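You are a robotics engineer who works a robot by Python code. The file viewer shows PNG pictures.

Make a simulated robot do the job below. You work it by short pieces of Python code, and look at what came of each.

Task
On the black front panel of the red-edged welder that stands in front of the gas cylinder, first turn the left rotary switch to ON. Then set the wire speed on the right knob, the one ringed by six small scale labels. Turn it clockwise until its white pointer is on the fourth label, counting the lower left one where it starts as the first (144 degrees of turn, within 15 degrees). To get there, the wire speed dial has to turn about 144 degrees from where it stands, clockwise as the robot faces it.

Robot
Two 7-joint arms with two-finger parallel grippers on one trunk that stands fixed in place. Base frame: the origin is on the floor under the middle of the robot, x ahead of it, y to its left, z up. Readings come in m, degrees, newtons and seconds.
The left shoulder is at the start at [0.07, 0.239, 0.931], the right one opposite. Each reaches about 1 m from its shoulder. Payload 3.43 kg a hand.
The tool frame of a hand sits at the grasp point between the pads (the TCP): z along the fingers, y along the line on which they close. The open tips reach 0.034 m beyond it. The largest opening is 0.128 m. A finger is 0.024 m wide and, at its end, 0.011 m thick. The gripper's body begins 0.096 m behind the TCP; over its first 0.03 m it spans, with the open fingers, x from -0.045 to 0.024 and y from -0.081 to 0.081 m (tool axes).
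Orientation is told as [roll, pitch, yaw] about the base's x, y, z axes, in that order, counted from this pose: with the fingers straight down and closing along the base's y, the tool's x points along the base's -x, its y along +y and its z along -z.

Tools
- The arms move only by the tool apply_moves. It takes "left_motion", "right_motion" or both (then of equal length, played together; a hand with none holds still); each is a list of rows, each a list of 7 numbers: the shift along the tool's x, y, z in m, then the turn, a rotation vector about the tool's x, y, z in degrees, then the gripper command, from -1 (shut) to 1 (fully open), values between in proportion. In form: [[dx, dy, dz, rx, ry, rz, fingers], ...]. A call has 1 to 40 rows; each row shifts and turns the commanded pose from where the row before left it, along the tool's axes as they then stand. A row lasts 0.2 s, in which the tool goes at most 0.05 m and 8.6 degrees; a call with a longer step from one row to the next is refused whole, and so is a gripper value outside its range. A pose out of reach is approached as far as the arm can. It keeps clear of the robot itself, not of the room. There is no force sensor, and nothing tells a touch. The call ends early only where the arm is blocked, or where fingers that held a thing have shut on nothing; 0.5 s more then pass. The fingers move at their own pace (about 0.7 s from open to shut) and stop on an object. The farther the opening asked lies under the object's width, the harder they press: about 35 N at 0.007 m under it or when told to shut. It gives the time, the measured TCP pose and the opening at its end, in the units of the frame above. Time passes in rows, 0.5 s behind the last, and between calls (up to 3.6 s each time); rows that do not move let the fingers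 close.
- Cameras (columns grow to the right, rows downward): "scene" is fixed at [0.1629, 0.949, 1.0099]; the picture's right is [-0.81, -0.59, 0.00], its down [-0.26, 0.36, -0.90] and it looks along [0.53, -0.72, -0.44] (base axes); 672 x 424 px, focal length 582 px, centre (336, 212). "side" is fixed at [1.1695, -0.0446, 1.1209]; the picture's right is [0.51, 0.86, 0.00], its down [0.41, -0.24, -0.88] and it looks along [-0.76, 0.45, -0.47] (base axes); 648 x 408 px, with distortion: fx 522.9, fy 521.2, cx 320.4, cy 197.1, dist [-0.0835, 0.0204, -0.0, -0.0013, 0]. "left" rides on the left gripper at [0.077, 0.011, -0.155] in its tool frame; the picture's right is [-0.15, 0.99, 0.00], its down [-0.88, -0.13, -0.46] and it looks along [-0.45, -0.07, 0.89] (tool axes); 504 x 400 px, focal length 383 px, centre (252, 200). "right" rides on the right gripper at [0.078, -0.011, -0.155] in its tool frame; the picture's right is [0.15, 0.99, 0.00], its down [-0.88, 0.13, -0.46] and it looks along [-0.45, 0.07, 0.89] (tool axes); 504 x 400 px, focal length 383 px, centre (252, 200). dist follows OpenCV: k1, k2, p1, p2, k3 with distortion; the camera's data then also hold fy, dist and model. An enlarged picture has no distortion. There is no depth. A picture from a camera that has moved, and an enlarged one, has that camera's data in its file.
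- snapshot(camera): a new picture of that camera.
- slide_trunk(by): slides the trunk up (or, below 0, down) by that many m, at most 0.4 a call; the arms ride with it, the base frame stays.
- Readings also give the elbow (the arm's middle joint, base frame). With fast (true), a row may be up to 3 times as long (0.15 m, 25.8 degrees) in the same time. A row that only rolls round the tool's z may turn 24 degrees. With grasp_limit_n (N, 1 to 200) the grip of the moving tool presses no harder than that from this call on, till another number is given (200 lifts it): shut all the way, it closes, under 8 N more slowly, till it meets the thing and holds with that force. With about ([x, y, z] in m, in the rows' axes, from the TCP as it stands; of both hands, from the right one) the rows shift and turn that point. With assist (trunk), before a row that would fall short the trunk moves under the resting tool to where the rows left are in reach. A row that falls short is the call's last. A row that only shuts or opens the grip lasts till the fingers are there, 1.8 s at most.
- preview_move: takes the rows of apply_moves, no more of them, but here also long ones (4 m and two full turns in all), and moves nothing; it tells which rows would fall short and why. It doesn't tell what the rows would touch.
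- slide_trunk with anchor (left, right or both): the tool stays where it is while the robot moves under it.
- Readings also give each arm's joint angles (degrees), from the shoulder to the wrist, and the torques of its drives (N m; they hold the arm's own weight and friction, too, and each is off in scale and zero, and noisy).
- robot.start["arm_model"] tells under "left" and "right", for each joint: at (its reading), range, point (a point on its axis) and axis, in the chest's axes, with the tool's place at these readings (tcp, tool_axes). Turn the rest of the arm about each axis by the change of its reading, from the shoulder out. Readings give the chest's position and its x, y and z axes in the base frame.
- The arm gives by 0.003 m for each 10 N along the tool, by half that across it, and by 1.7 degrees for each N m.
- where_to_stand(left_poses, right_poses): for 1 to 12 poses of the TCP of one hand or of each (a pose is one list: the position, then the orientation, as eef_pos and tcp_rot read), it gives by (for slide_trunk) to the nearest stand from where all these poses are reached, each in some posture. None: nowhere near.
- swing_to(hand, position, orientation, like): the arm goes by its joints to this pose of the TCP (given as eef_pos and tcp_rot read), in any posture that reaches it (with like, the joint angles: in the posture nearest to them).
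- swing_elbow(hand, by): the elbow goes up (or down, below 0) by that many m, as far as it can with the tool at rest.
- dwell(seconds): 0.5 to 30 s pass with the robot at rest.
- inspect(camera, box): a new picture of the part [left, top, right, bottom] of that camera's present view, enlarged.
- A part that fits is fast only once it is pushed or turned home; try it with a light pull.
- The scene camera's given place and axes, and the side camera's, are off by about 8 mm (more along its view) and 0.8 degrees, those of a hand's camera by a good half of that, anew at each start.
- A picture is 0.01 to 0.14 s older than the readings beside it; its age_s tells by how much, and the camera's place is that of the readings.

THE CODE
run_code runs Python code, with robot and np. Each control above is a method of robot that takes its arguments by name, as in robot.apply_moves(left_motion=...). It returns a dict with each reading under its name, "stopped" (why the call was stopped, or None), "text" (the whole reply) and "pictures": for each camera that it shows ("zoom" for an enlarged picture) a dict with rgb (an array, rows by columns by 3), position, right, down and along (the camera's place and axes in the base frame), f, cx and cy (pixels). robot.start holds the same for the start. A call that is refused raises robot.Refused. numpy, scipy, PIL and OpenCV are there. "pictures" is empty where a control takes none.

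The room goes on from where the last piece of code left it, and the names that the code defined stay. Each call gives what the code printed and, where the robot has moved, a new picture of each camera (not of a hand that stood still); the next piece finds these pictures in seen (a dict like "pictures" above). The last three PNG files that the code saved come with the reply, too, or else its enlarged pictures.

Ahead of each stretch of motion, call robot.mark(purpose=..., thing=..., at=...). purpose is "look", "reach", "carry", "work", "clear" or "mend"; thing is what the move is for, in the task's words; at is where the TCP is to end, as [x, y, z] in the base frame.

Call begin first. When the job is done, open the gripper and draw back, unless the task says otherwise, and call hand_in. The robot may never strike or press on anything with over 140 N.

Request:
begin()

```text
The code runs in /workdir/runs/start0.
time: 0.0
left_eef_pos: [0.3673, 0.5197, 0.747]
left_tcp_rot: [-0.1, 0.0, 0.1]
left_opening: 0.1278
left_joint angles: [16.4, 109.5, -22.5, 126.9, 102.1, -74.9, 28.8]
left_joint torques: [5.51, 21.17, 8.56, -2.89, -0.01, 0.02, -0.12]
left_elbow: [0.0609, 0.6516, 1.0671]
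right_eef_pos: [0.6763, 0.0191, 0.747]
right_tcp_rot: [-0.1, 0.1, 0.0]
right_opening: 0.1281
right_joint angles: [84.6, 6.9, -71.2, 72.5, -101.0, 105.4, -116.7]
right_joint torques: [40.0, -0.05, 10.23, 3.71, -0.15, 0.0, -0.07]
right_elbow: [0.4965, -0.2592, 0.9012]
trunk travel left (down, up): [-0.412, 0.528]
chest position: [0.0028, 0.0021, 0.9318]
chest axes: [[1.0, -0.0002, -0.0034], [0.0002, 1.0, -0.0021], [0.0034, 0.0021, 1.0]]
at 0 s; pictures: scene, right, left, side
```

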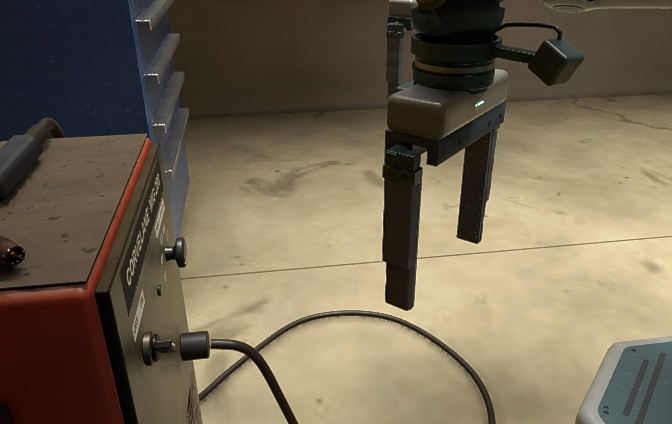

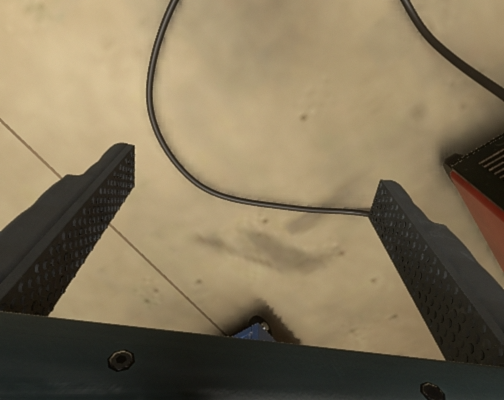

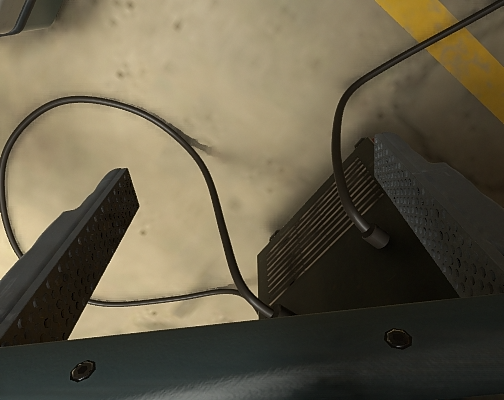

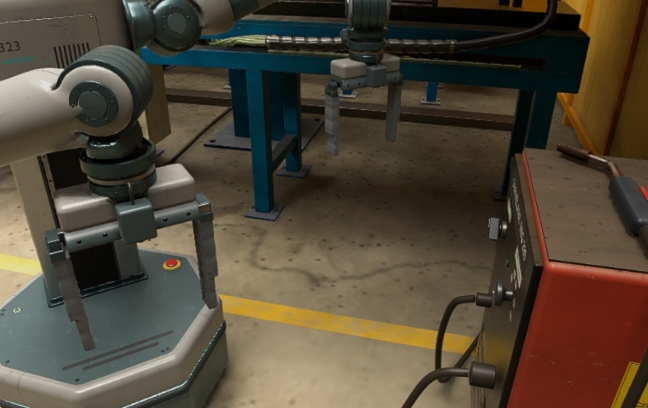

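```python
from PIL import Image
print(robot.start['arm_model'])
for k,p in robot.start['pictures'].items():
    print(k,{a:b for a,b in p.items() if a!='rgb'})
r1=robot.inspect(camera='scene',box=[90,130,250,290])
r2=robot.inspect(camera='scene',box=[90,270,240,420])
r3=robot.inspect(camera='side',box=[440,140,580,330])
for i,r in enumerate([r1,r2,r3]):
    z=r['pictures']['zoom']; print({a:b for a,b in z.items() if a!='rgb'}, z['rgb'].shape)
    Image.fromarray(z['rgb']).save(f'z{i}.png')
```

```text
{'left': {'at': [16.42, 109.48, -22.46, 126.87, 102.15, -74.85, 28.8], 'range': [[-66.0, 170.0], [-23.0, 147.0], [-147.0, 147.0], [2.0, 144.0], [-164.0, 164.0], [-115.0, 115.0], [-172.0, 172.0]], 'point': [[0.0668, 0.1614, 0.0009], [0.0668, 0.2375, 0.0011], [0.0546, 0.3586, 0.0424], [0.0582, 0.6453, 0.1362], [0.1664, 0.6225, 0.1153], [0.3606, 0.5165, 0.0564], [0.3609, 0.5167, 0.0014]], 'axis': [[0.0, -1.0, -0.0021], [0.9582, -0.0006, 0.286], [0.0954, -0.9421, -0.3215], [-0.1169, 0.3101, -0.9435], [-0.8481, 0.4632, 0.2573], [-0.4806, -0.8769, -0.0057], [-0.0064, -0.003, 1.0]], 'slides': [False, False, False, False, False, False, False], 'tcp': [0.3621, 0.5172, -0.1796], 'tool_axes': [[-1.0, -0.0013, -0.0064], [-0.0013, 1.0, 0.003], [0.0064, 0.003, -1.0]]}, 'right': {'at': [84.56, 6.87, -71.18, 72.54, -101.05, 105.43, -116.73], 'range': [[-66.0, 170.0], [-23.0, 147.0], [-147.0, 147.0], [2.0, 144.0], [-164.0, 164.0], [-115.0, 115.0], [-172.0, 172.0]], 'point': [[0.0668, -0.1652, 0.0002], [0.0668, -0.2414, 0.0001], [0.1939, -0.2567, -0.0116], [0.495, -0.2619, -0.0287], [0.571, -0.1822, -0.0054], [0.6699, 0.0147, 0.0567], [0.6703, 0.0148, 0.0017]], 'axis': [[0.0, -1.0, -0.0021], [-0.0914, 0.002, -0.9958], [0.9887, -0.1194, -0.091], [0.048, -0.3222, 0.9454], [0.4324, 0.86, 0.2711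], [-0.8929, 0.4502, -0.0039], [0.0059, 0.003, -1.0]], 'slides': [False, False, False, False, False, False, False], 'tcp': [0.6713, 0.0154, -0.1793], 'tool_axes': [[-1.0, 0.0004, -0.0059], [0.0004, 1.0, 0.003], [0.0059, 0.003, -1.0]]}}
scene {'position': array([0.1629, 0.949 , 1.0099]), 'right': array([-0.8082, -0.5889,  0.    ]), 'down': array([-0.2604,  0.3574, -0.8969]), 'along': array([ 0.5281, -0.7249, -0.4422]), 'f': 582.5, 'cx': 336.0, 'cy': 212.0, 'age_s': 0.094}
right {'position': array([0.5995, 0.0072, 0.9024]), 'right': array([-0.1438,  0.9896, -0.0013]), 'down': array([0.8806, 0.1285, 0.4559]), 'along': array([ 0.4514,  0.0644, -0.89  ]), 'f': 383.4, 'cx': 252.0, 'cy': 200.0, 'age_s': 0.049}
left {'position': array([0.2887, 0.5307, 0.903 ]), 'right': array([ 0.146 ,  0.9893, -0.0024]), 'down': array([ 0.8811, -0.1289,  0.4551]), 'along': array([ 0.4499, -0.0686, -0.8904]), 'f': 383.4, 'cx': 252.0, 'cy': 200.0, 'age_s': 0.045}
side {'position': array([ 1.1695, -0.0446,  1.1209]), 'right': array([0.5096, 0.8604, 0.    ]), 'down': array([ 0.4072, -0.2412, -0.8809]), 'along': array([-0.758 ,  0.4489, -0.4733]), 'f': 522.9, 'cx': 320.4, 'cy': 197.1, 'fy': 521.2, 'dist': array([-0.0835,  0.0204, -0.    , -0.0013,  0.    ]), 'model': 'radial', 'age_s': 0.078}
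{'position': array([0.1629, 0.949 , 1.0099]), 'right': array([-0.8082, -0.5889,  0.    ]), 'down': array([-0.2604,  0.3574, -0.8969]), 'along': array([ 0.5281, -0.7249, -0.4422]), 'f': 1543.5, 'cx': 775.9, 'cy': 217.3, 'age_s': 0.094} (424, 672, 3)
{'position': array([0.1629, 0.949 , 1.0099]), 'right': array([-0.8082, -0.5889,  0.    ]), 'down': array([-0.2604,  0.3574, -0.8969]), 'along': array([ 0.5281, -0.7249, -0.4422]), 'f': 1646.4, 'cx': 819.4, 'cy': -163.9, 'age_s': 0.094} (424, 672, 3)
{'position': array([ 1.1695, -0.0446,  1.1209]), 'right': array([0.5096, 0.8604, 0.    ]), 'down': array([ 0.4072, -0.2412, -0.8809]), 'along': array([-0.758 ,  0.4489, -0.4733]), 'f': 1097.6, 'cx': -82.5, 'cy': 122.9, 'age_s': 0.078} (411, 648, 3)
at 0 s; pictures: z0.png, z1.png, z2.png
```

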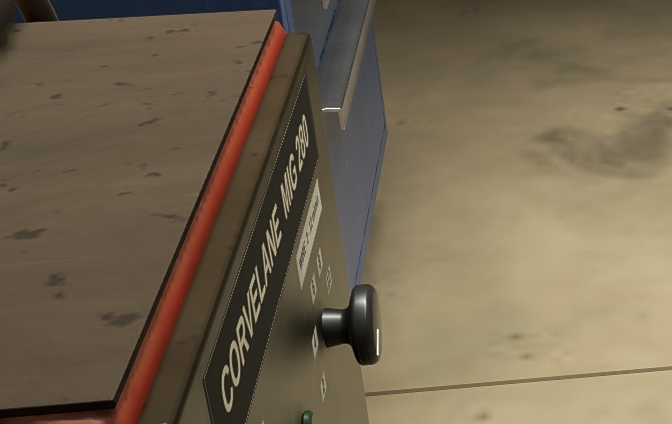

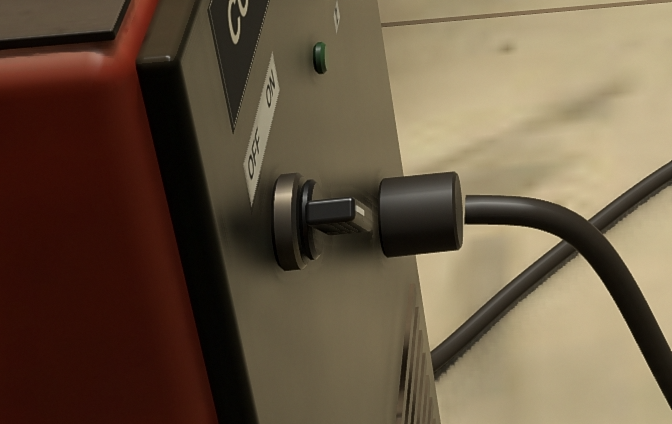

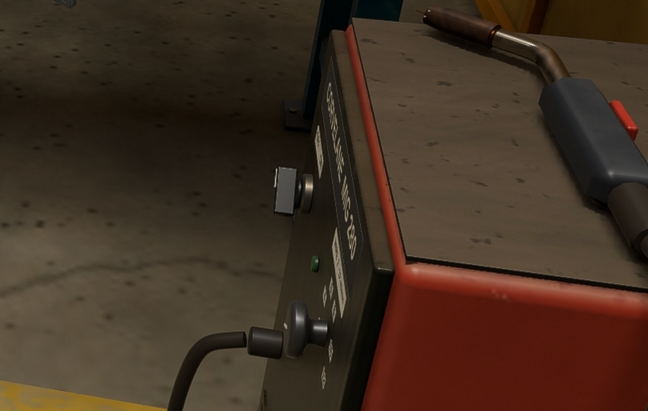

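```python
Z={}
def zoom(name,cam,box):
    z=robot.inspect(camera=cam,box=box)['pictures']['zoom']; Z[name]=z
    return z
ims=[zoom('sc_sw','scene',[110,312,220,382]),zoom('si_sw','side',[445,195,553,263]),zoom('sc_kn','scene',[115,217,225,287]),zoom('si_kn','side',[450,260,558,328])]
for n,z in Z.items(): print(n,z['rgb'].shape,z['f'],z['cx'],z['cy'])
Z['a']=r1['pictures']['zoom'];Z['b']=r2['pictures']['zoom'];Z['c']=r3['pictures']['zoom']
def stack(a,b):
    W=max(a.shape[1],b.shape[1]); o=np.zeros((a.shape[0]+b.shape[0],W,3),np.uint8)
    o[:a.shape[0],:a.shape[1]]=a; o[a.shape[0]:,:b.shape[1]]=b; return o
def gam(a,g=0.65): return (255*(a/255.)**g).astype(np.uint8)
Image.fromarray(gam(stack(ims[0]['rgb'],ims[1]['rgb']))).save('sw.png')
Image.fromarray(gam(stack(ims[2]['rgb'],ims[3]['rgb']))).save('kn.png')
```

```text
sc_sw (424, 672, 3) 3528.1 1371.8 -605.7
si_sw (411, 648, 3) 3029.2 -726.2 16.3
sc_kn (424, 672, 3) 3528.1 1341.5 -30.3
si_kn (411, 648, 3) 3001.2 -749.5 -363.2
at 0 s; pictures: sw.png, kn.png
```

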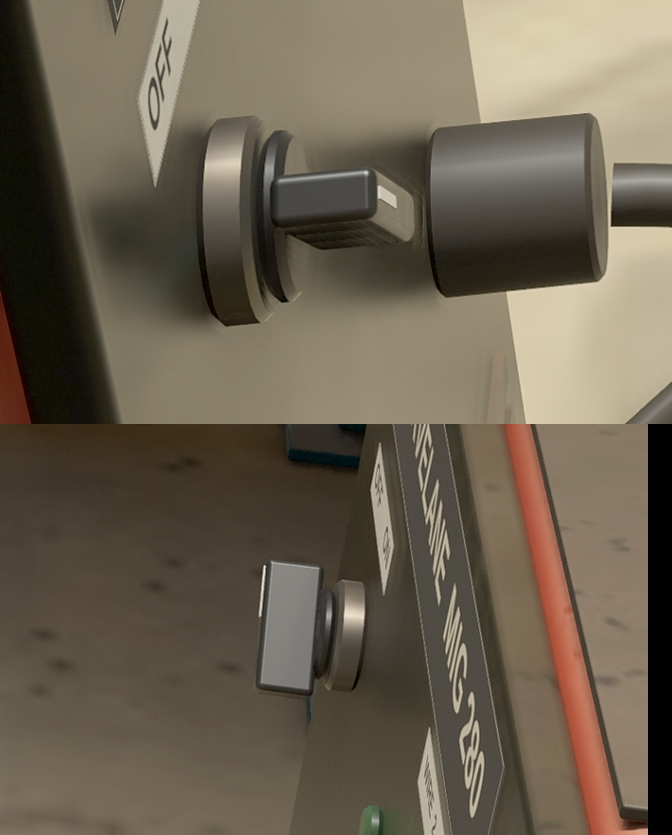

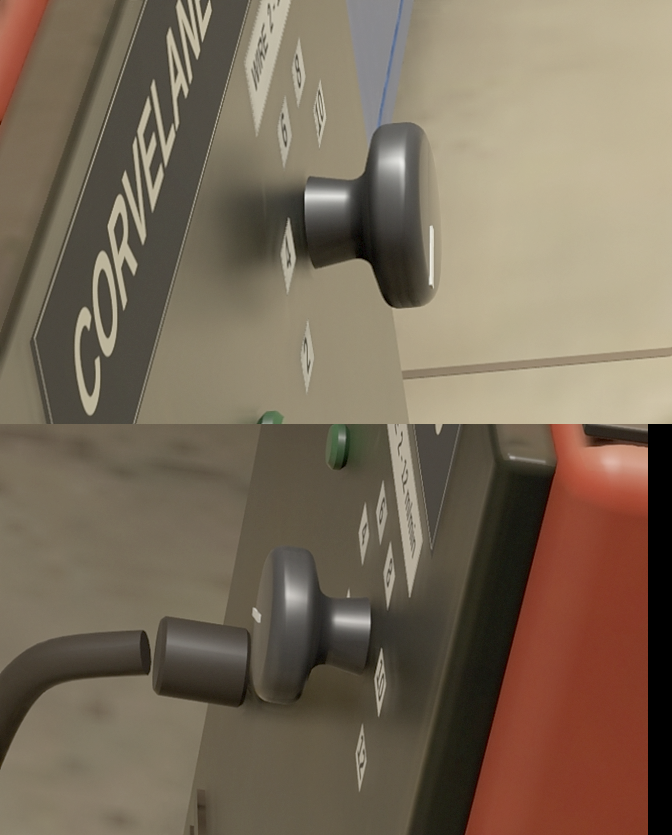

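```python
np.set_printoptions(precision=4,suppress=True,linewidth=160)
def ray(p,u,v):
    d=np.array(p['along'])+np.array(p['right'])*(u-p['cx'])/p['f']+np.array(p['down'])*(v-p['cy'])/p.get('fy',p['f'])
    return np.array(p['position']),d/np.linalg.norm(d)
def tri(*obs):
    A=np.zeros((3,3));b=np.zeros(3);rs=[ray(*o) for o in obs]
    for o,d in rs:
        M=np.eye(3)-np.outer(d,d);A+=M;b+=M@o
    x=np.linalg.solve(A,b)
    return x,[ (np.eye(3)-np.outer(d,d))@(x-o) for o,d in rs][0]
def proj(p,x):
    d=np.array(x)-p['position'];z=d@p['along']
    return np.array([p['cx']+p['f']*(d@p['right'])/z,p['cy']+p.get('fy',p['f'])*(d@p['down'])/z])
M={
'l4':(('sc_kn',289,256),('si_kn',364,532-424)),
'l6':(('sc_kn',285,131),('si_kn',382,512-424)),
'l8':(('sc_kn',298,70),('si_kn',389,575-424)),
'l10':(('sc_kn',320,114),('si_kn',380,682-424)),
'kn_ptr_in':(('sc_kn',431,227),('si_kn',258,620-424)),
'kn_ptr_out':(('sc_kn',431,284),('si_kn',255,609-424)),
'kn_head':(('sc_kn',399,215),('si_kn',287,626-424)),
'led':(('b',322,57),('si_kn',335,447-424)),
'sw_mark_out':(('sc_sw',385,190),('si_sw',264,566-424)),
'sw_mark_in':(('sc_sw',390,203),('si_sw',261,616-424)),
'sw_ring':(('sc_sw',233,221),('si_sw',345,635-424)),
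'off_bl':(('sc_sw',155,186),('si_sw',373,492-424)),
'off_tl':(('sc_sw',138,97),('si_sw',381,443-424)),
'name_tl':(('a',204,378),('c',332,62)),
'name_tr':(('a',307,72),('si_sw',504,768-424)),
'name_br':(('a',319,157),('si_kn',431,549-424)),
'top_l':(('a',114,404),('c',352,18)),
'top_r':(('a',275,10),('c',406,258)),
}
P={}
for k,(a,b) in M.items():
    x,e=tri((Z[a[0]],)+a[1:],(Z[b[0]],)+b[1:]);P[k]=x;print(k,x,e)
```

```text
l4 [0.7471 0.5524 0.6138] [0.0056 0.0058 0.0023]
l6 [0.7609 0.5387 0.6346] [0.0054 0.0056 0.0023]
l8 [0.7808 0.5186 0.635 ] [0.0053 0.0055 0.0022]
l10 [0.7931 0.506  0.6141] [0.0055 0.0057 0.0022]
kn_ptr_in [0.7487 0.5126 0.6012] [0.0056 0.0057 0.0017]
kn_ptr_out [0.7391 0.5225 0.5944] [0.0059 0.006  0.0018]
kn_head [0.7562 0.5152 0.6032] [0.0055 0.0057 0.0018]
led [0.7052 0.5912 0.6024] [0.0054 0.0056 0.0021]
sw_mark_out [0.5963 0.6603 0.6156] [0.006  0.0061 0.0019]
sw_mark_in [0.6052 0.6529 0.6036] [0.0056 0.0057 0.0017]
sw_ring [0.6259 0.6704 0.6015] [0.005  0.0052 0.002 ]
off_bl [0.6054 0.6968 0.6366] [0.0054 0.0056 0.0024]
off_tl [0.6053 0.6965 0.6547] [0.0052 0.0055 0.0025]
name_tl [0.6089 0.6948 0.7171] [0.0045 0.0048 0.0026]
name_tr [0.8126 0.4861 0.7236] [0.005  0.0053 0.0027]
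name_br [0.8113 0.4874 0.6755] [0.0052 0.0054 0.0024]
top_l [0.5863 0.7406 0.7394] [0.0045 0.0048 0.0031]
top_r [0.8558 0.4676 0.7439] [0.004  0.0042 0.0025]
at 0 s; pictures: none, as the robot has not moved
```

```python
from scipy.spatial.transform import Rotation as Rot
R0=np.diag([-1.,1,-1])
def rpy2R(rpy): return Rot.from_euler('xyz',rpy,degrees=True).as_matrix()@R0
def R2rpy(R): return Rot.from_matrix(R@R0.T).as_euler('xyz',degrees=True)
S=robot.start
print([k for k in S.keys()])
a=zoom('sc_f1','scene',[350,250,460,320]);b=zoom('sc_f2','scene',[415,190,525,260])
c=zoom('si_f','side',[308,100,416,168]);d=zoom('si_r','side',[50,250,240,370])
Image.fromarray(gam(stack(a['rgb'],b['rgb']))).save('f1.png')
Image.fromarray(gam(stack(c['rgb'],d['rgb']))).save('f2.png')
for h,names in (('left',['sc_f1','sc_f2','si_f']),('right',['si_r'])):
    p=np.array(S[h+'_eef_pos']);R=rpy2R(S[h+'_tcp_rot'])
    for n in names:
        print(n)
        for sy in (1,-1):
            print(sy,[(sx,w,proj(Z[n],p+R@np.array([sx*0.012,sy*(0.064+w),0.034])).round(0).tolist()) for sx in (1,-1) for w in (0,0.011)])
```

```text
['stopped', 'text', 'time', 'left_eef_pos', 'left_tcp_rot', 'left_opening', 'left_joint angles', 'left_joint torques', 'left_elbow', 'right_eef_pos', 'right_tcp_rot', 'right_opening', 'right_joint angles', 'right_joint torques', 'right_elbow', 'trunk travel left (down, up)', 'chest position', 'chest axes', 'pictures', 'arm_model']
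sc_f1
1 [(1, 0, [342.0, 377.0]), (1, 0.011, [302.0, 416.0]), (-1, 0, [197.0, 319.0]), (-1, 0.011, [156.0, 356.0])]
-1 [(1, 0, [724.0, 7.0]), (1, 0.011, [752.0, -19.0]), (-1, 0, [594.0, -34.0]), (-1, 0.011, [622.0, -60.0])]
sc_f2
1 [(1, 0, [-52.0, 741.0]), (1, 0.011, [-92.0, 779.0]), (-1, 0, [-197.0, 683.0]), (-1, 0.011, [-238.0, 719.0])]
-1 [(1, 0, [331.0, 371.0]), (1, 0.011, [358.0, 344.0]), (-1, 0, [200.0, 329.0]), (-1, 0.011, [229.0, 304.0])]
si_f
1 [(1, 0, [433.0, 232.0]), (1, 0.011, [458.0, 226.0]), (-1, 0, [474.0, 254.0]), (-1, 0.011, [500.0, 248.0])]
-1 [(1, 0, [121.0, 305.0]), (1, 0.011, [93.0, 311.0]), (-1, 0, [159.0, 330.0]), (-1, 0.011, [131.0, 336.0])]
si_r
1 [(1, 0, [512.0, 158.0]), (1, 0.011, [541.0, 148.0]), (-1, 0, [534.0, 195.0]), (-1, 0.011, [563.0, 185.0])]
-1 [(1, 0, [145.0, 282.0]), (1, 0.011, [109.0, 294.0]), (-1, 0, [157.0, 327.0]), (-1, 0.011, [121.0, 340.0])]
at 0 s; pictures: f1.png, f2.png
```

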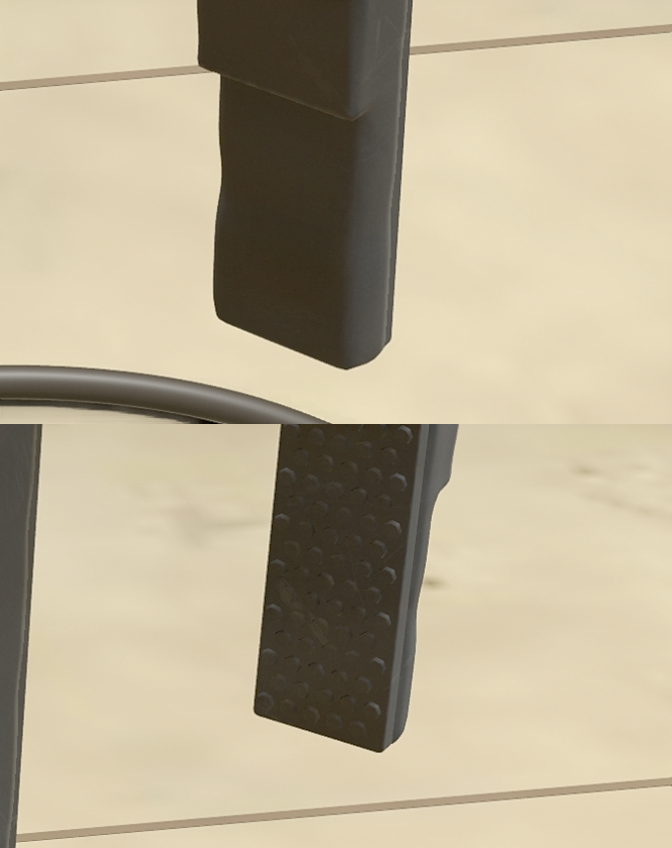

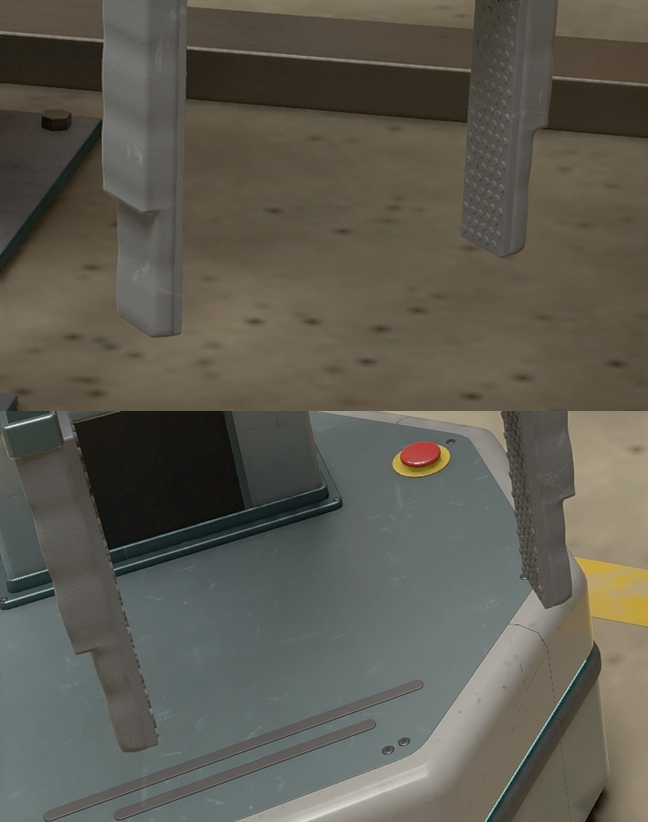

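```python
from scipy.optimize import least_squares
def corr(p,c):
    q=dict(p);R=Rot.from_rotvec(c[3:6]).as_matrix()
    q['position']=np.array(p['position'])+c[:3]
    for k in('right','down','along'): q[k]=R@np.array(p[k])
    return q
def tip(h,sx,sy,w): return np.array(S[h+'_eef_pos'])+rpy2R(S[h+'_tcp_rot'])@np.array([sx*0.0115,sy*(0.064+w),0.034])
K=[('sc_f1',tip('left',1,1,0),391,342),('sc_f1',tip('left',1,1,0.0105),347,370),('sc_f1',tip('left',-1,1,.0105),214,318),
('sc_f2',tip('left',1,-1,0),382,753-424),('sc_f2',tip('left',-1,-1,0),254,714-424),
('si_f',tip('left',1,1,0),462,237),('si_f',tip('left',-1,1,0),501,256),('si_f',tip('left',-1,-1,0),182,333),('si_f',tip('left',1,-1,0.0105),118,316),
('si_r',tip('right',-1,1,0),546,608-411),('si_r',tip('right',-1,-1,0),158,743-411),('si_r',tip('right',-1,-1,0.0105),123,753-411)]
def cc(n,c): return corr(Z[n],c[:6] if (n.startswith('sc') or n in 'ab') else c[6:12])
def res(c):
    r=list(c/np.array(([0.006]*3+[0.009]*3)*2))
    for n,x,u,v in K: r+=list((proj(cc(n,c),x)-[u,v])/4)
    for k,(a,b) in M.items():
        x,e=tri((cc(a[0],c),)+a[1:],(cc(b[0],c),)+b[1:]); r+=list(e/0.0004)
    return np.array(r)
sol=least_squares(res,np.zeros(12),x_scale=0.01);C=sol.x;print(C,sol.cost)
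for k,(a,b) in M.items():
    x,e=tri((cc(a[0],C),)+a[1:],(cc(b[0],C),)+b[1:]);P[k]=x;print(k,x,e)
pl=np.array([P[k] for k in['l4','l6','l8','l10','off_bl','off_tl','name_tl','name_tr','name_br']])
u,s,vt=np.linalg.svd(pl-pl.mean(0));print(vt[2],s,np.degrees(np.arctan2(abs(vt[2][1]),abs(vt[2][0]))))
AM=S['arm_model']['left']
def fk(q,chest=np.array(S['chest position']),CA=np.array(S['chest axes']).T):
    R=np.eye(3);t=np.zeros(3);pts=[]
    for i in range(7):
        a=np.array(AM['axis'][i]);a=a/np.linalg.norm(a);p=np.array(AM['point'][i])
        pts.append(chest+CA@(R@p+t))
        Ri=Rot.from_rotvec(a*np.radians(q[i]-AM['at'][i])).as_matrix()
        t=t+R@(p-Ri@p);R=R@Ri
    return chest+CA@(R@np.array(AM['tcp'])+t),CA@R@np.array(AM['tool_axes']).T,pts
print(fk(AM['at']))
```

```text
[ 0.0026 -0.0002 -0.0017  0.0109  0.0024  0.009  -0.0062  0.0022 -0.0043  0.0022  0.0014  0.0075] 12.009457678358574
l4 [0.7383 0.562  0.6103] [0.0002 0.0002 0.0001]
l6 [0.7517 0.5488 0.6307] [0.0001 0.0001 0.    ]
l8 [0.7717 0.5291 0.6308] [-0. -0. -0.]
l10 [0.7844 0.5165 0.6097] [0.0001 0.0001 0.    ]
kn_ptr_in [0.7406 0.5221 0.5973] [-0.0002 -0.0002 -0.0001]
kn_ptr_out [0.7311 0.5319 0.5906] [0.0001 0.0002 0.    ]
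kn_head [0.7479 0.5249 0.5992] [-0.0002 -0.0002 -0.0001]
led [0.6965 0.6    0.5997] [-0.0001 -0.0001 -0.    ]
sw_mark_out [0.5883 0.6669 0.6142] [0.0003 0.0003 0.0001]
sw_mark_in [0.5972 0.6597 0.6021] [-0.0001 -0.0001 -0.    ]
sw_ring [0.6173 0.6775 0.6001] [-0.0004 -0.0005 -0.0002]
off_bl [0.5964 0.7036 0.6355] [0.0002 0.0002 0.0001]
off_tl [0.596  0.7035 0.6536] [0.0001 0.0001 0.    ]
name_tl [0.5983 0.7026 0.7157] [-0.0002 -0.0002 -0.0001]
name_tr [0.8019 0.4985 0.7183] [0.0003 0.0003 0.0001]
name_br [0.8017 0.4989 0.6705] [0.0001 0.0001 0.0001]
top_l [0.5749 0.7479 0.7387] [0.0002 0.0002 0.0001]
top_r [0.8445 0.4811 0.7379] [-0.0004 -0.0004 -0.0002]
[-0.7062 -0.708   0.0011] [0.3655 0.1149 0.0008] 45.07609634026499
(array([0.3644, 0.5189, 0.7499]), array([[-1.    , -0.0011,  0.003 ],
       [-0.0011,  1.    ,  0.0009],
       [-0.003 ,  0.0009, -1.    ]]), [array([0.0696, 0.1635, 0.9321]), array([0.0697, 0.2396, 0.9322]), array([0.0576, 0.3608, 0.9733]), array([0.0616, 0.6477, 1.0664]), array([0.1697, 0.6248, 1.0452]), array([0.3637, 0.5186, 0.9859]), array([0.3638, 0.5187, 0.9309])])
at 0 s; pictures: none, as the robot has not moved
```

```python
yaw=np.radians(45.0)
n=np.array([np.cos(yaw),np.sin(yaw),0]);rr=np.array([np.sin(yaw),-np.cos(yaw),0]);up=np.array([0,0,1.])
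def W(r,z,d): return r*rr+z*up+d*n
def PC(x): x=np.array(x);return np.array([x@rr,x@up,x@n])
for k in P: print(k,PC(P[k]))
def Rp(a):
    # tool z into the panel, tool x at clock angle a (cw from up, as seen from the robot)
    a=np.radians(a);x=np.cos(a)*up+np.sin(a)*rr
    return np.column_stack([x,np.cross(n,x),n])
def rows_from(poses,p,R):
    out=[]
    for (p1,R1,g) in poses:
        out.append([float(v) for v in list(R.T@(p1-p))+list(Rot.from_matrix(R.T@R1).as_rotvec(degrees=True))+[g]]);p,R=p1,R1
    return out
p0=np.array(S['left_eef_pos']);Rs=rpy2R(S['left_tcp_rot'])
lo,hi=np.array(AM['range']).T
def ik(p,R,q0,dz=0):
    def f(q):
        a,b,_=fk(q);return np.r_[(a+[0,0,dz]-p)*1000,Rot.from_matrix(b@R.T).as_rotvec(degrees=True)*3,(q-q0)*0.02]
    s=least_squares(f,np.clip(q0,lo+.01,hi-.01),bounds=(lo,hi));return s.x,np.linalg.norm(s.fun[:6])
def slerp(Ra,Rb,t): return Ra@Rot.from_rotvec(Rot.from_matrix(Ra.T@Rb).as_rotvec()*t).as_matrix()
for a0 in (135,-45):
  for dz in (0,-0.15):
    print('--',a0,dz,np.linalg.norm(Rot.from_matrix(Rs.T@Rp(a0)).as_rotvec(degrees=True)))
    q=np.array(AM['at']);pre=W(-0.0425,0.6,0.80)
    for t in np.linspace(0,1,12): q,e=ik(p0+(pre-p0)*t,slerp(Rs,Rp(a0),t),q,dz*t)
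    print('pre',q.round(),e,fk(q)[2][3])
    for a in (0,30,60,90):
        q,e=ik(W(-0.0425,0.6,0.869),Rp(a0+a),q,dz);print(a,q.round(),round(e,2))
    for t in np.linspace(0,1,6): q,e=ik(W(-0.0425+0.2*t,0.6,0.84),Rp(a0+90-120*t),q,dz)
    for a in (0,48,96,144):
        q,e=ik(W(0.1577,0.6,0.878),Rp(a0-30+a),q,dz);print('k',a,q.round(),round(e,2),fk(q)[2][3])
  print(robot.preview_move(left_motion=rows_from([(pre,Rp(a0),0),(W(-0.0425,0.6,0.869),Rp(a0),0),(W(-0.0425,0.6,0.869),Rp(a0+90),0)],p0,Rs))['text'])
```

```text
l4 [0.1246 0.6103 0.9195]
l6 [0.1435 0.6307 0.9196]
l8 [0.1716 0.6308 0.9198]
l10 [0.1894 0.6097 0.9198]
kn_ptr_in [0.1545 0.5973 0.8929]
kn_ptr_out [0.1409 0.5906 0.8931]
kn_head [0.1577 0.5992 0.9   ]
led [0.0682 0.5997 0.9168]
sw_mark_out [-0.0556  0.6142  0.8876]
sw_mark_in [-0.0442  0.6021  0.8888]
sw_ring [-0.0426  0.6001  0.9156]
off_bl [-0.0758  0.6355  0.9192]
off_tl [-0.076   0.6536  0.9189]
name_tl [-0.0738  0.7157  0.9199]
name_tr [0.2146 0.7183 0.9195]
name_br [0.2141 0.6705 0.9197]
top_l [-0.1224  0.7387  0.9354]
top_r [0.2569 0.7379 0.9373]
-- 135 0 119.94223572476986
pre [ 34.  70. -79. 112. -34. -95. 166.] 0.002555573008728496 [0.1729 0.6308 0.7876]
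0 [ 37.  69. -78. 102. -32. -85. 167.] 0.0
30 [ 41.  70. -83. 102. -31. -86. 139.] 0.0
60 [ 45.  70. -88. 102. -30. -87. 110.] 0.0
90 [ 48.  70. -93. 102. -29. -87.  82.] 0.0
k 0 [ 33.  41. -51.  86. -40. -78. 172.] 0.0 [0.2738 0.5024 0.6604]
k 48 [ 40.  44. -63.  86. -35. -83. 130.] 0.01 [0.291  0.5179 0.691 ]
k 96 [ 47.  46. -75.  86. -30. -86.  87.] 0.01 [0.3091 0.527  0.7208]
k 144 [ 55.  47. -87.  86. -24. -89.  45.] 0.01 [0.3281 0.5307 0.7503]
-- 135 -0.15 119.94223572476986
pre [ 46.  81. -75. 129. -23. -96. 153.] 0.002718940299976437 [0.1481 0.657  0.8668]
0 [ 48.  80. -74. 118. -20. -85. 154.] 0.0
30 [ 51.  80. -77. 118. -20. -85. 124.] 0.01
60 [ 53.  80. -80. 118. -20. -85.  95.] 0.01
90 [ 56.  80. -83. 118. -20. -86.  65.] 0.0
k 0 [ 47.  50. -57. 102. -26. -88. 162.] 0.0 [0.2992 0.5508 0.7449]
k 48 [ 56.  53. -70. 102. -21. -91. 120.] 0.01 [0.3104 0.5622 0.7817]
k 96 [ 64.  54. -82. 102. -17. -93.  79.] 0.01 [0.3218 0.5675 0.816 ]
k 144 [ 73.  54. -95. 102. -12. -95.  37.] 0.01 [0.3341 0.5681 0.8499]
every row is in reach
-- -45 0 120.13938608836126
pre [-66. 126.  -0. 122.  -6. -89.  24.] 58.77536628138707 [0.3134 0.5859 1.0049]
0 [-66. 128.  -0. 112.  -4. -80.  26.] 55.49
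30 [-66. 128.  -0. 112.  -4. -80.  -4.] 55.5
60 [-66. 128.  -0. 112.  -4. -80. -34.] 55.52
90 [-66. 128.  -0. 112.  -4. -80. -64.] 55.54
k 0 [-66. 147.   9. 105.  16. -66.  53.] 92.91 [0.4136 0.4687 1.05  ]
k 48 [-66. 147.   9. 105.  16. -66.   5.] 92.91 [0.4136 0.4687 1.05  ]
k 96 [-66. 147.   9. 105.  16. -66. -43.] 92.94 [0.4136 0.4687 1.05  ]
k 144 [-66. 147.   9. 105.  16. -66. -91.] 92.96 [0.4136 0.4687 1.05  ]
-- -45 -0.15 120.13938608836126
pre [ -59.  144.  -11.  129.    9. -105.   39.] 0.0020674852137270486 [0.3818 0.4943 1.0816]
0 [-58. 144. -12. 118.   8. -93.  38.] 0.0
30 [-59. 147. -15. 118.   9. -92.  12.] 0.0
60 [-59. 147. -15. 118.   9. -92. -18.] 0.01
90 [-59. 147. -15. 118.   9. -92. -48.] 0.01
k 0 [-66. 147.  18. 104.  18. -89.  44.] 12.08 [0.4156 0.4645 1.0522]
k 48 [-66. 147.  18. 104.  18. -89.  -4.] 12.1 [0.4156 0.4645 1.0522]
k 96 [-66. 147.  18. 104.  18. -89. -52.] 12.12 [0.4156 0.4645 1.0522]
k 144 [ -66.  147.   18.  104.   18.  -89. -100.] 12.15 [0.4156 0.4645 1.0522]
every row is in reach
at 0 s; pictures: scene, side
```

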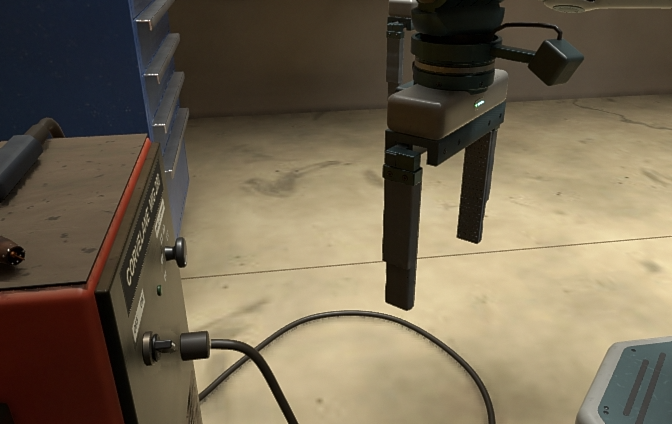

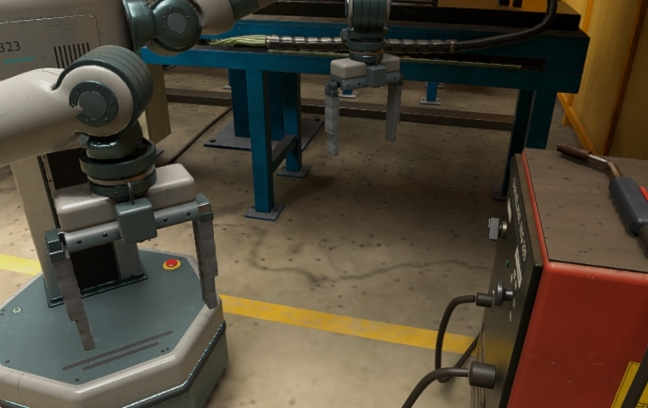

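```python
def G(w): return 2*w/0.128-1
def ease(N,k=2):
    v=np.ones(N)
    for i in range(k): v[i]=v[-1-i]=(i+1)/(k+1)
    return np.cumsum(v)/v.sum()
pre=W(-0.0425,0.600,0.81)
poses=[(p0+(pre-p0)*t,slerp(Rs,Rp(135),t),G(0.128+(0.045-0.128)*t)) for t in ease(17)]
rows=rows_from(poses,p0,Rs)
pv=robot.preview_move(left_motion=rows)['text'];print(pv)
if 'every row is in reach' in pv:
    robot.mark(purpose='reach',thing='left rotary switch',at=W(-0.0425,0.6,0.869).tolist())
    r=robot.apply_moves(left_motion=rows);print(r['text'])
    cp,cR=pre,Rp(135)
    print(PC(r['left_eef_pos']),Rot.from_matrix(cR.T@rpy2R(r['left_tcp_rot'])).as_rotvec(degrees=True))
```

```text
every row is in reach
time: 4.9
left_eef_pos: [0.5423, 0.6046, 0.6014]
left_tcp_rot: [-89.8, -45.0, 134.9]
left_opening: 0.0439
left_joint angles: [35.9, 70.7, -81.5, 112.1, -33.1, -94.6, 166.4]
left_joint torques: [10.95, 16.81, 7.66, 2.92, -0.95, -0.57, -0.2]
left_elbow: [0.1754, 0.636, 0.7961]
right_eef_pos: [0.6764, 0.0193, 0.747]
right_tcp_rot: [-0.1, 0.1, 0.0]
right_opening: 0.1281
right_joint angles: [84.6, 6.8, -71.2, 72.5, -101.0, 105.5, -116.7]
right_joint torques: [40.05, -0.22, 10.05, 3.19, -0.13, 0.07, -0.11]
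right_elbow: [0.4988, -0.2581, 0.9031]
left joints allow a turn about the tool's z of: [360.0, -10.0]
trunk travel left (down, up): [-0.412, 0.528]
chest position: [0.0031, 0.002, 0.9318]
chest axes: [[1.0, 0.0, -0.0038], [0.0, 1.0, -0.0019], [0.0038, 0.0019, 1.0]]
[-0.0441  0.6014  0.811 ] [-0.1293  0.0707  0.0001]
at 5 s; pictures: scene, left, side
```

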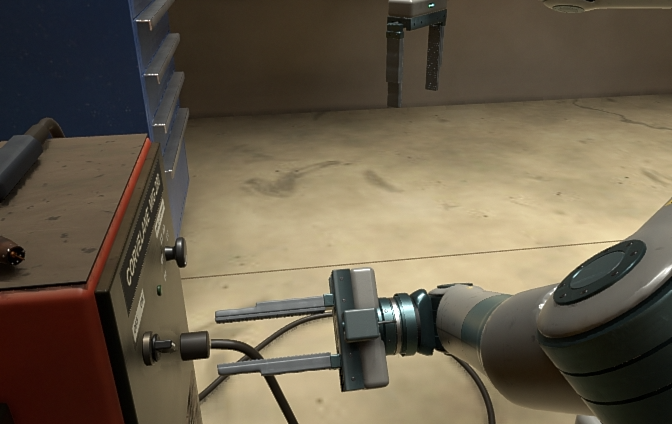

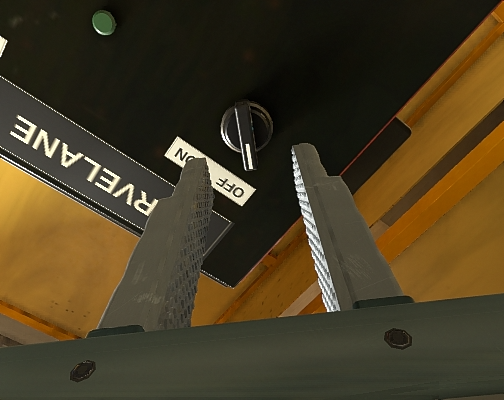

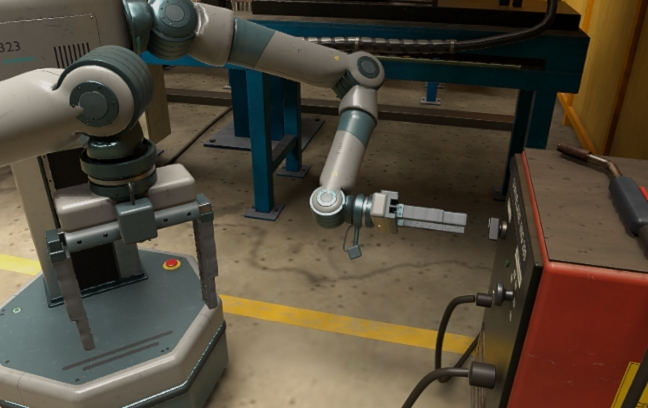

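```python
S1=r
a=zoom('sc_2','scene',[135,298,255,388]);b=zoom('si_2','side',[420,190,528,258]);c=zoom('h_2','left',[160,80,330,215])
Image.fromarray(gam(stack(a['rgb'],b['rgb']))).save('f1.png')
Image.fromarray(gam(c['rgb'])).resize((1008,800),Image.LANCZOS).save('f2.png')
import cv2
def rect(p,d,r0,z0,half,px=700):
    g=np.linspace(-half,half,px);U,V=np.meshgrid(r0+g,z0-g)
    X=U[...,None]*rr+V[...,None]*up+d*n-p['position'];zz=X@p['along']
    return cv2.remap(p['rgb'],(p['cx']+p['f']*(X@p['right'])/zz-.5).astype('f4'),(p['cy']+p['f']*(X@p['down'])/zz-.5).astype('f4'),cv2.INTER_CUBIC)
Image.fromarray(gam(rect(c,0.9195,-0.0425,0.6,0.07))).save('f3.png')
def tip2(s,sx,sy,w): return np.array(s['left_eef_pos'])+rpy2R(s['left_tcp_rot'])@np.array([sx*0.0115,sy*(s['left_opening']/2+w),0.034])
for nme,p in (('sc',cc('sc_2',C)),('si',cc('si_2',C)),('h',c)):
    print(nme,p['rgb'].shape)
    for sy in (1,-1): print(sy,[(sx,w,(proj(p,tip2(S1,sx,sy,w))*(2 if nme=='h' else 1)).round(0).tolist()) for sx in (1,-1) for w in (0,0.0105)])
for k in ('sw_mark_out','sw_mark_in','sw_ring','off_bl','off_tl'): print(k,proj(c,P[k])*2)
```

```text
sc (424, 672, 3)
1 [(1, 0, [444.0, 309.0]), (1, 0.0105, [446.0, 356.0]), (-1, 0, [434.0, 302.0]), (-1, 0.0105, [437.0, 351.0])]
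-1 [(1, 0, [435.0, 118.0]), (1, 0.0105, [433.0, 73.0]), (-1, 0, [426.0, 104.0]), (-1, 0.0105, [423.0, 58.0])]
si (411, 648, 3)
1 [(1, 0, [262.0, 256.0]), (1, 0.0105, [260.0, 264.0]), (-1, 0, [270.0, 190.0]), (-1, 0.0105, [267.0, 198.0])]
-1 [(1, 0, [274.0, 224.0]), (1, 0.0105, [277.0, 215.0]), (-1, 0, [281.0, 155.0]), (-1, 0.0105, [284.0, 146.0])]
h (400, 504, 3)
1 [(1, 0, [780.0, 359.0]), (1, 0.0105, [900.0, 342.0]), (-1, 0, [805.0, 596.0]), (-1, 0.0105, [919.0, 581.0])]
-1 [(1, 0, [288.0, 428.0]), (1, 0.0105, [173.0, 445.0]), (-1, 0, [337.0, 659.0]), (-1, 0.0105, [227.0, 673.0])]
sw_mark_out [564.4932 512.552 ]
sw_mark_in [546.7232 365.5276]
sw_ring [545.9749 272.0632]
off_bl [589.4896 630.1701]
off_tl [507.6557 731.731 ]
at 5 s; pictures: f1.png, f2.png, f3.png
```

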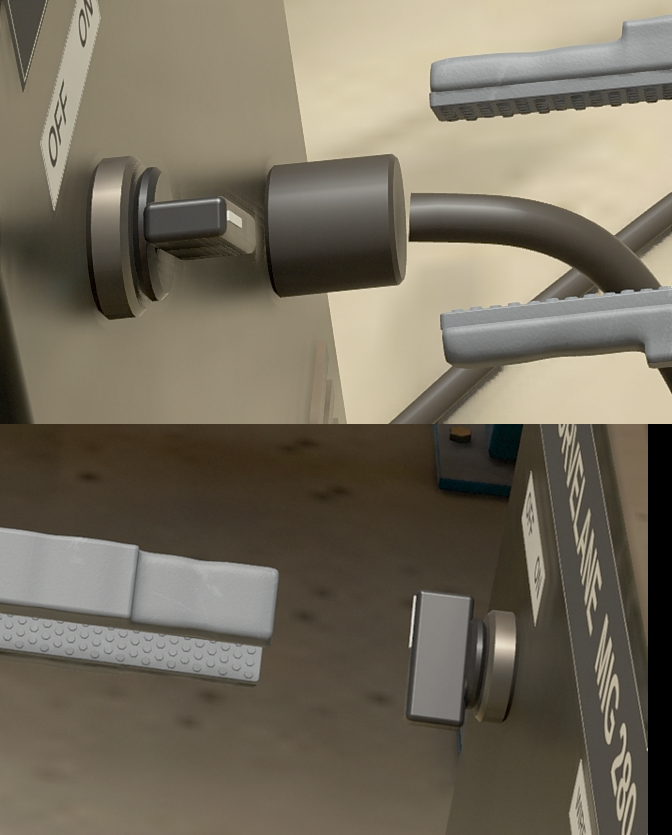

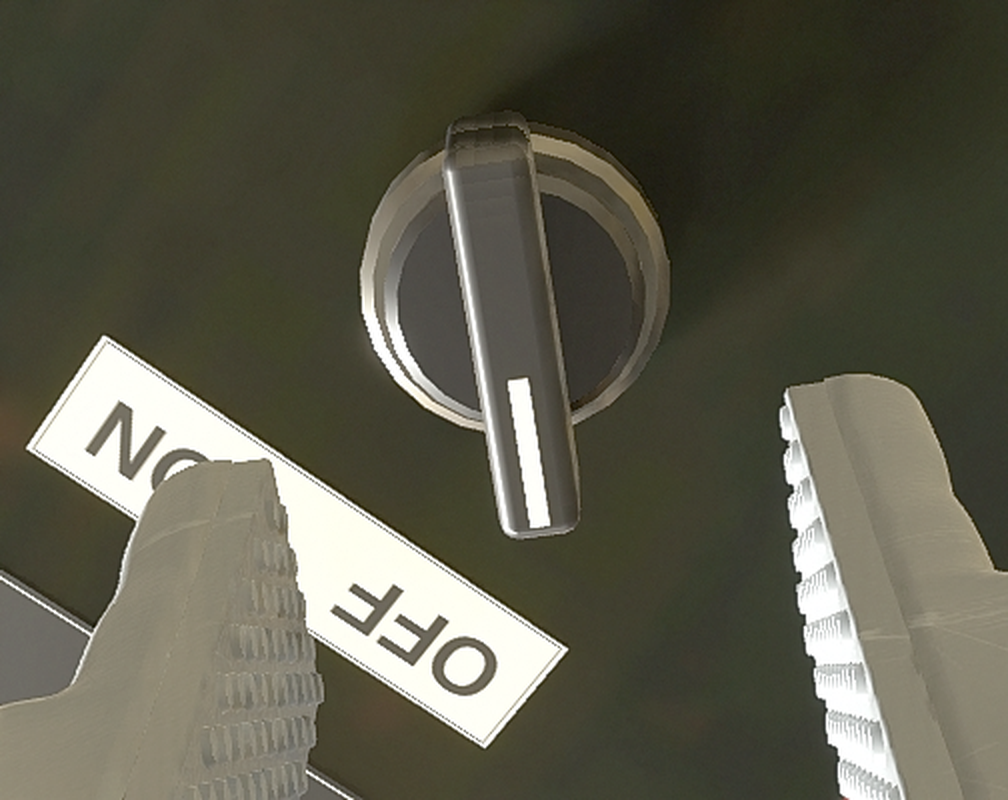

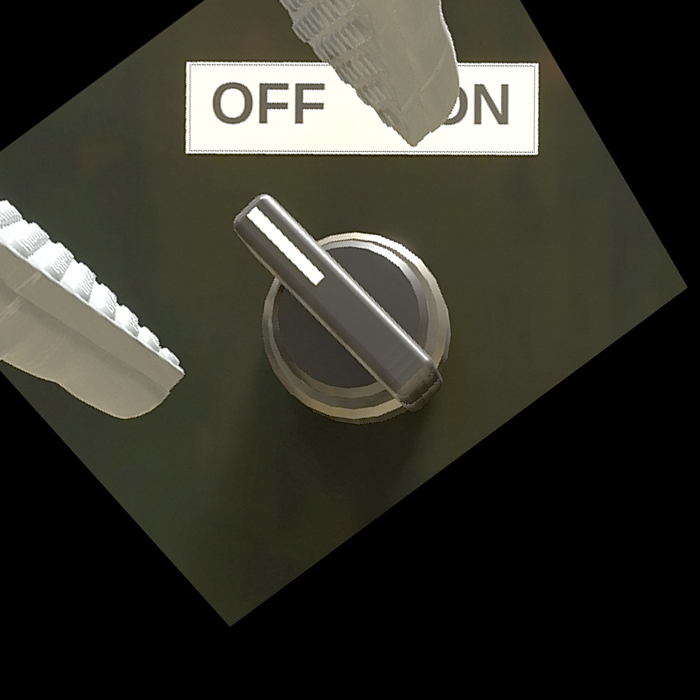

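```python
HS={'h_2':S1}
def cc(nm,c):
    if nm.startswith('h_'):
        R=rpy2R(HS[nm]['left_tcp_rot']);return corr(Z[nm],np.r_[R@c[12:15],R@c[15:18]])
    return corr(Z[nm],c[:6] if (nm.startswith('sc') or nm in 'ab') else c[6:12])
K2=K+[('sc_2',tip2(S1,1,-1,0),438,121),('sc_2',tip2(S1,-1,-1,0),430,107),('sc_2',tip2(S1,-1,1,0),441,314),
('si_2',tip2(S1,1,1,0),259,685-424),('si_2',tip2(S1,-1,-1,0.0105),280,569-424),
('h_2',tip2(S1,1,1,0),786/2,389/2),('h_2',tip2(S1,1,-1,0),272/2,461/2)]
M2={k:list(v) for k,v in M.items()}
M2['sw_mark_out'].append(('h_2',539/2,526/2));M2['sw_mark_in'].append(('h_2',518/2,379/2));M2['sw_ring'].append(('h_2',515/2,277/2))
M2['off_bl'].append(('h_2',569/2,649/2));M2['off_tl'].append(('h_2',485/2,749/2))
def res(c):
    r=list(c/np.array(([0.006]*3+[0.009]*3)*2+[0.003]*3+[0.006]*3))
    for nm,x,u,v in K2: r+=list((proj(cc(nm,c),x)-[u,v])/(2 if nm[0]=='h' else 4))
    for k,obs in M2.items():
        o=[(cc(a[0],c),)+a[1:] for a in obs];x,e=tri(*o)
        for p,u,v in o: r+=list((proj(p,x)-[u,v])/1.5)
    return np.array(r)
sol=least_squares(res,np.r_[C[:12],np.zeros(6)],x_scale=0.01);C=sol.x;print(C,sol.cost)
for k,obs in M2.items():
    P[k]=tri(*[(cc(a[0],C),)+a[1:] for a in obs])[0];print(k,PC(P[k]))
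def onplane(p,u,v,d):
    o,dd=ray(p,u,v);return PC(o+dd*(d-o@n)/(dd@n))
h=cc('h_2',C)
for uv in [(446,172),(536,160),(582,528),(503,540)]: print(onplane(h,uv[0]/2,uv[1]/2,0.8885))
for uv in [(105,335),(25,448),(569,649),(485,749)]: print(onplane(h,uv[0]/2,uv[1]/2,0.9195))
# depth of bar
s=cc('si_2',C)
for d in (0.888,0.903,0.908,0.912): print(d,proj(s,W(-0.0425+0.004,0.604,d))+[0,424])
```

```text
[ 0.0009  0.0013 -0.0034  0.0091 -0.0052  0.0072 -0.0062  0.0014 -0.0028  0.0022 -0.0006  0.0066  0.0007 -0.0001  0.007  -0.0033 -0.0026  0.0003] 29.902841936990175
l4 [0.1277 0.6122 0.9201]
l6 [0.1467 0.6327 0.9202]
l8 [0.1749 0.6329 0.9203]
l10 [0.1928 0.6119 0.9203]
kn_ptr_in [0.1576 0.5993 0.8935]
kn_ptr_out [0.144  0.5925 0.8937]
kn_head [0.1609 0.6012 0.9006]
led [0.071  0.6012 0.9175]
sw_mark_out [-0.0534  0.6148  0.8885]
sw_mark_in [-0.0419  0.6029  0.8897]
sw_ring [-0.0399  0.6009  0.9166]
off_bl [-0.074   0.6363  0.92  ]
off_tl [-0.0739  0.6543  0.9197]
name_tl [-0.0717  0.7165  0.9206]
name_tr [0.2183 0.7207 0.9196]
name_br [0.2177 0.6729 0.9199]
top_l [-0.1206  0.7393  0.9362]
top_r [0.261  0.7406 0.9374]
[-0.023   0.5894  0.8885]
[-0.0295  0.583   0.8885]
[-0.0572  0.6121  0.8885]
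[-0.0511  0.6183  0.8885]
[-0.0053  0.6359  0.9195]
[-0.005   0.6538  0.9195]
[-0.074   0.6363  0.9195]
[-0.0739  0.6542  0.9195]
0.888 [407.1198 648.0811]
0.903 [455.7766 654.4097]
0.908 [472.0696 656.5289]
0.912 [485.1309 658.2278]
at 5 s; pictures: none, as the robot has not moved
```

```python
cp=np.array(S1['left_eef_pos']);cR=Rp(135)
sw=W(-0.040,0.6008,0.869)
robot.mark(purpose='reach',thing='left rotary switch',at=sw.tolist())
poses=[(cp+(sw-cp)*t,cR,G(0.045-0.011*t)) for t in ease(4,1)]+[(sw,cR,-1)]
r=robot.apply_moves(left_motion=rows_from(poses,cp,cR),grasp_limit_n=30);print(r['text']);S2=r
print(PC(r['left_eef_pos']))
a=zoom('sc_3','scene',[135,298,255,388]);b=zoom('si_3','side',[440,190,548,258]);c=zoom('h_3','left',[160,100,330,235]);HS['h_3']=r
Image.fromarray(gam(stack(a['rgb'],b['rgb']))).save('f1.png')
Image.fromarray(gam(c['rgb'])).save('f2.png')
```

```text
time: 7.2
left_eef_pos: [0.5861, 0.6421, 0.6002]
left_tcp_rot: [-89.7, -45.0, 134.9]
left_opening: 0.0088
left_joint angles: [39.5, 69.6, -80.7, 102.9, -30.8, -86.1, 167.5]
left_joint torques: [13.36, 16.65, 8.76, 2.45, -1.58, -0.62, -0.17]
left_elbow: [0.187, 0.6319, 0.7984]
right_eef_pos: [0.6765, 0.0196, 0.7469]
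right_tcp_rot: [-0.1, 0.1, 0.0]
right_opening: 0.1281
right_joint angles: [84.6, 6.8, -71.2, 72.5, -101.0, 105.5, -116.7]
right_joint torques: [39.89, 0.48, 10.11, 3.33, -0.11, -0.01, -0.09]
right_elbow: [0.4988, -0.2581, 0.9031]
left joints allow a turn about the tool's z of: [360.0, -10.0]
trunk travel left (down, up): [-0.412, 0.528]
chest position: [0.0041, 0.0025, 0.9325]
chest axes: [[1.0, 0.0001, -0.0041], [-0.0001, 1.0, -0.0023], [0.0041, 0.0023, 1.0]]
[-0.0396  0.6002  0.8685]
at 7 s; pictures: scene, left, side, f1.png, f2.png
```

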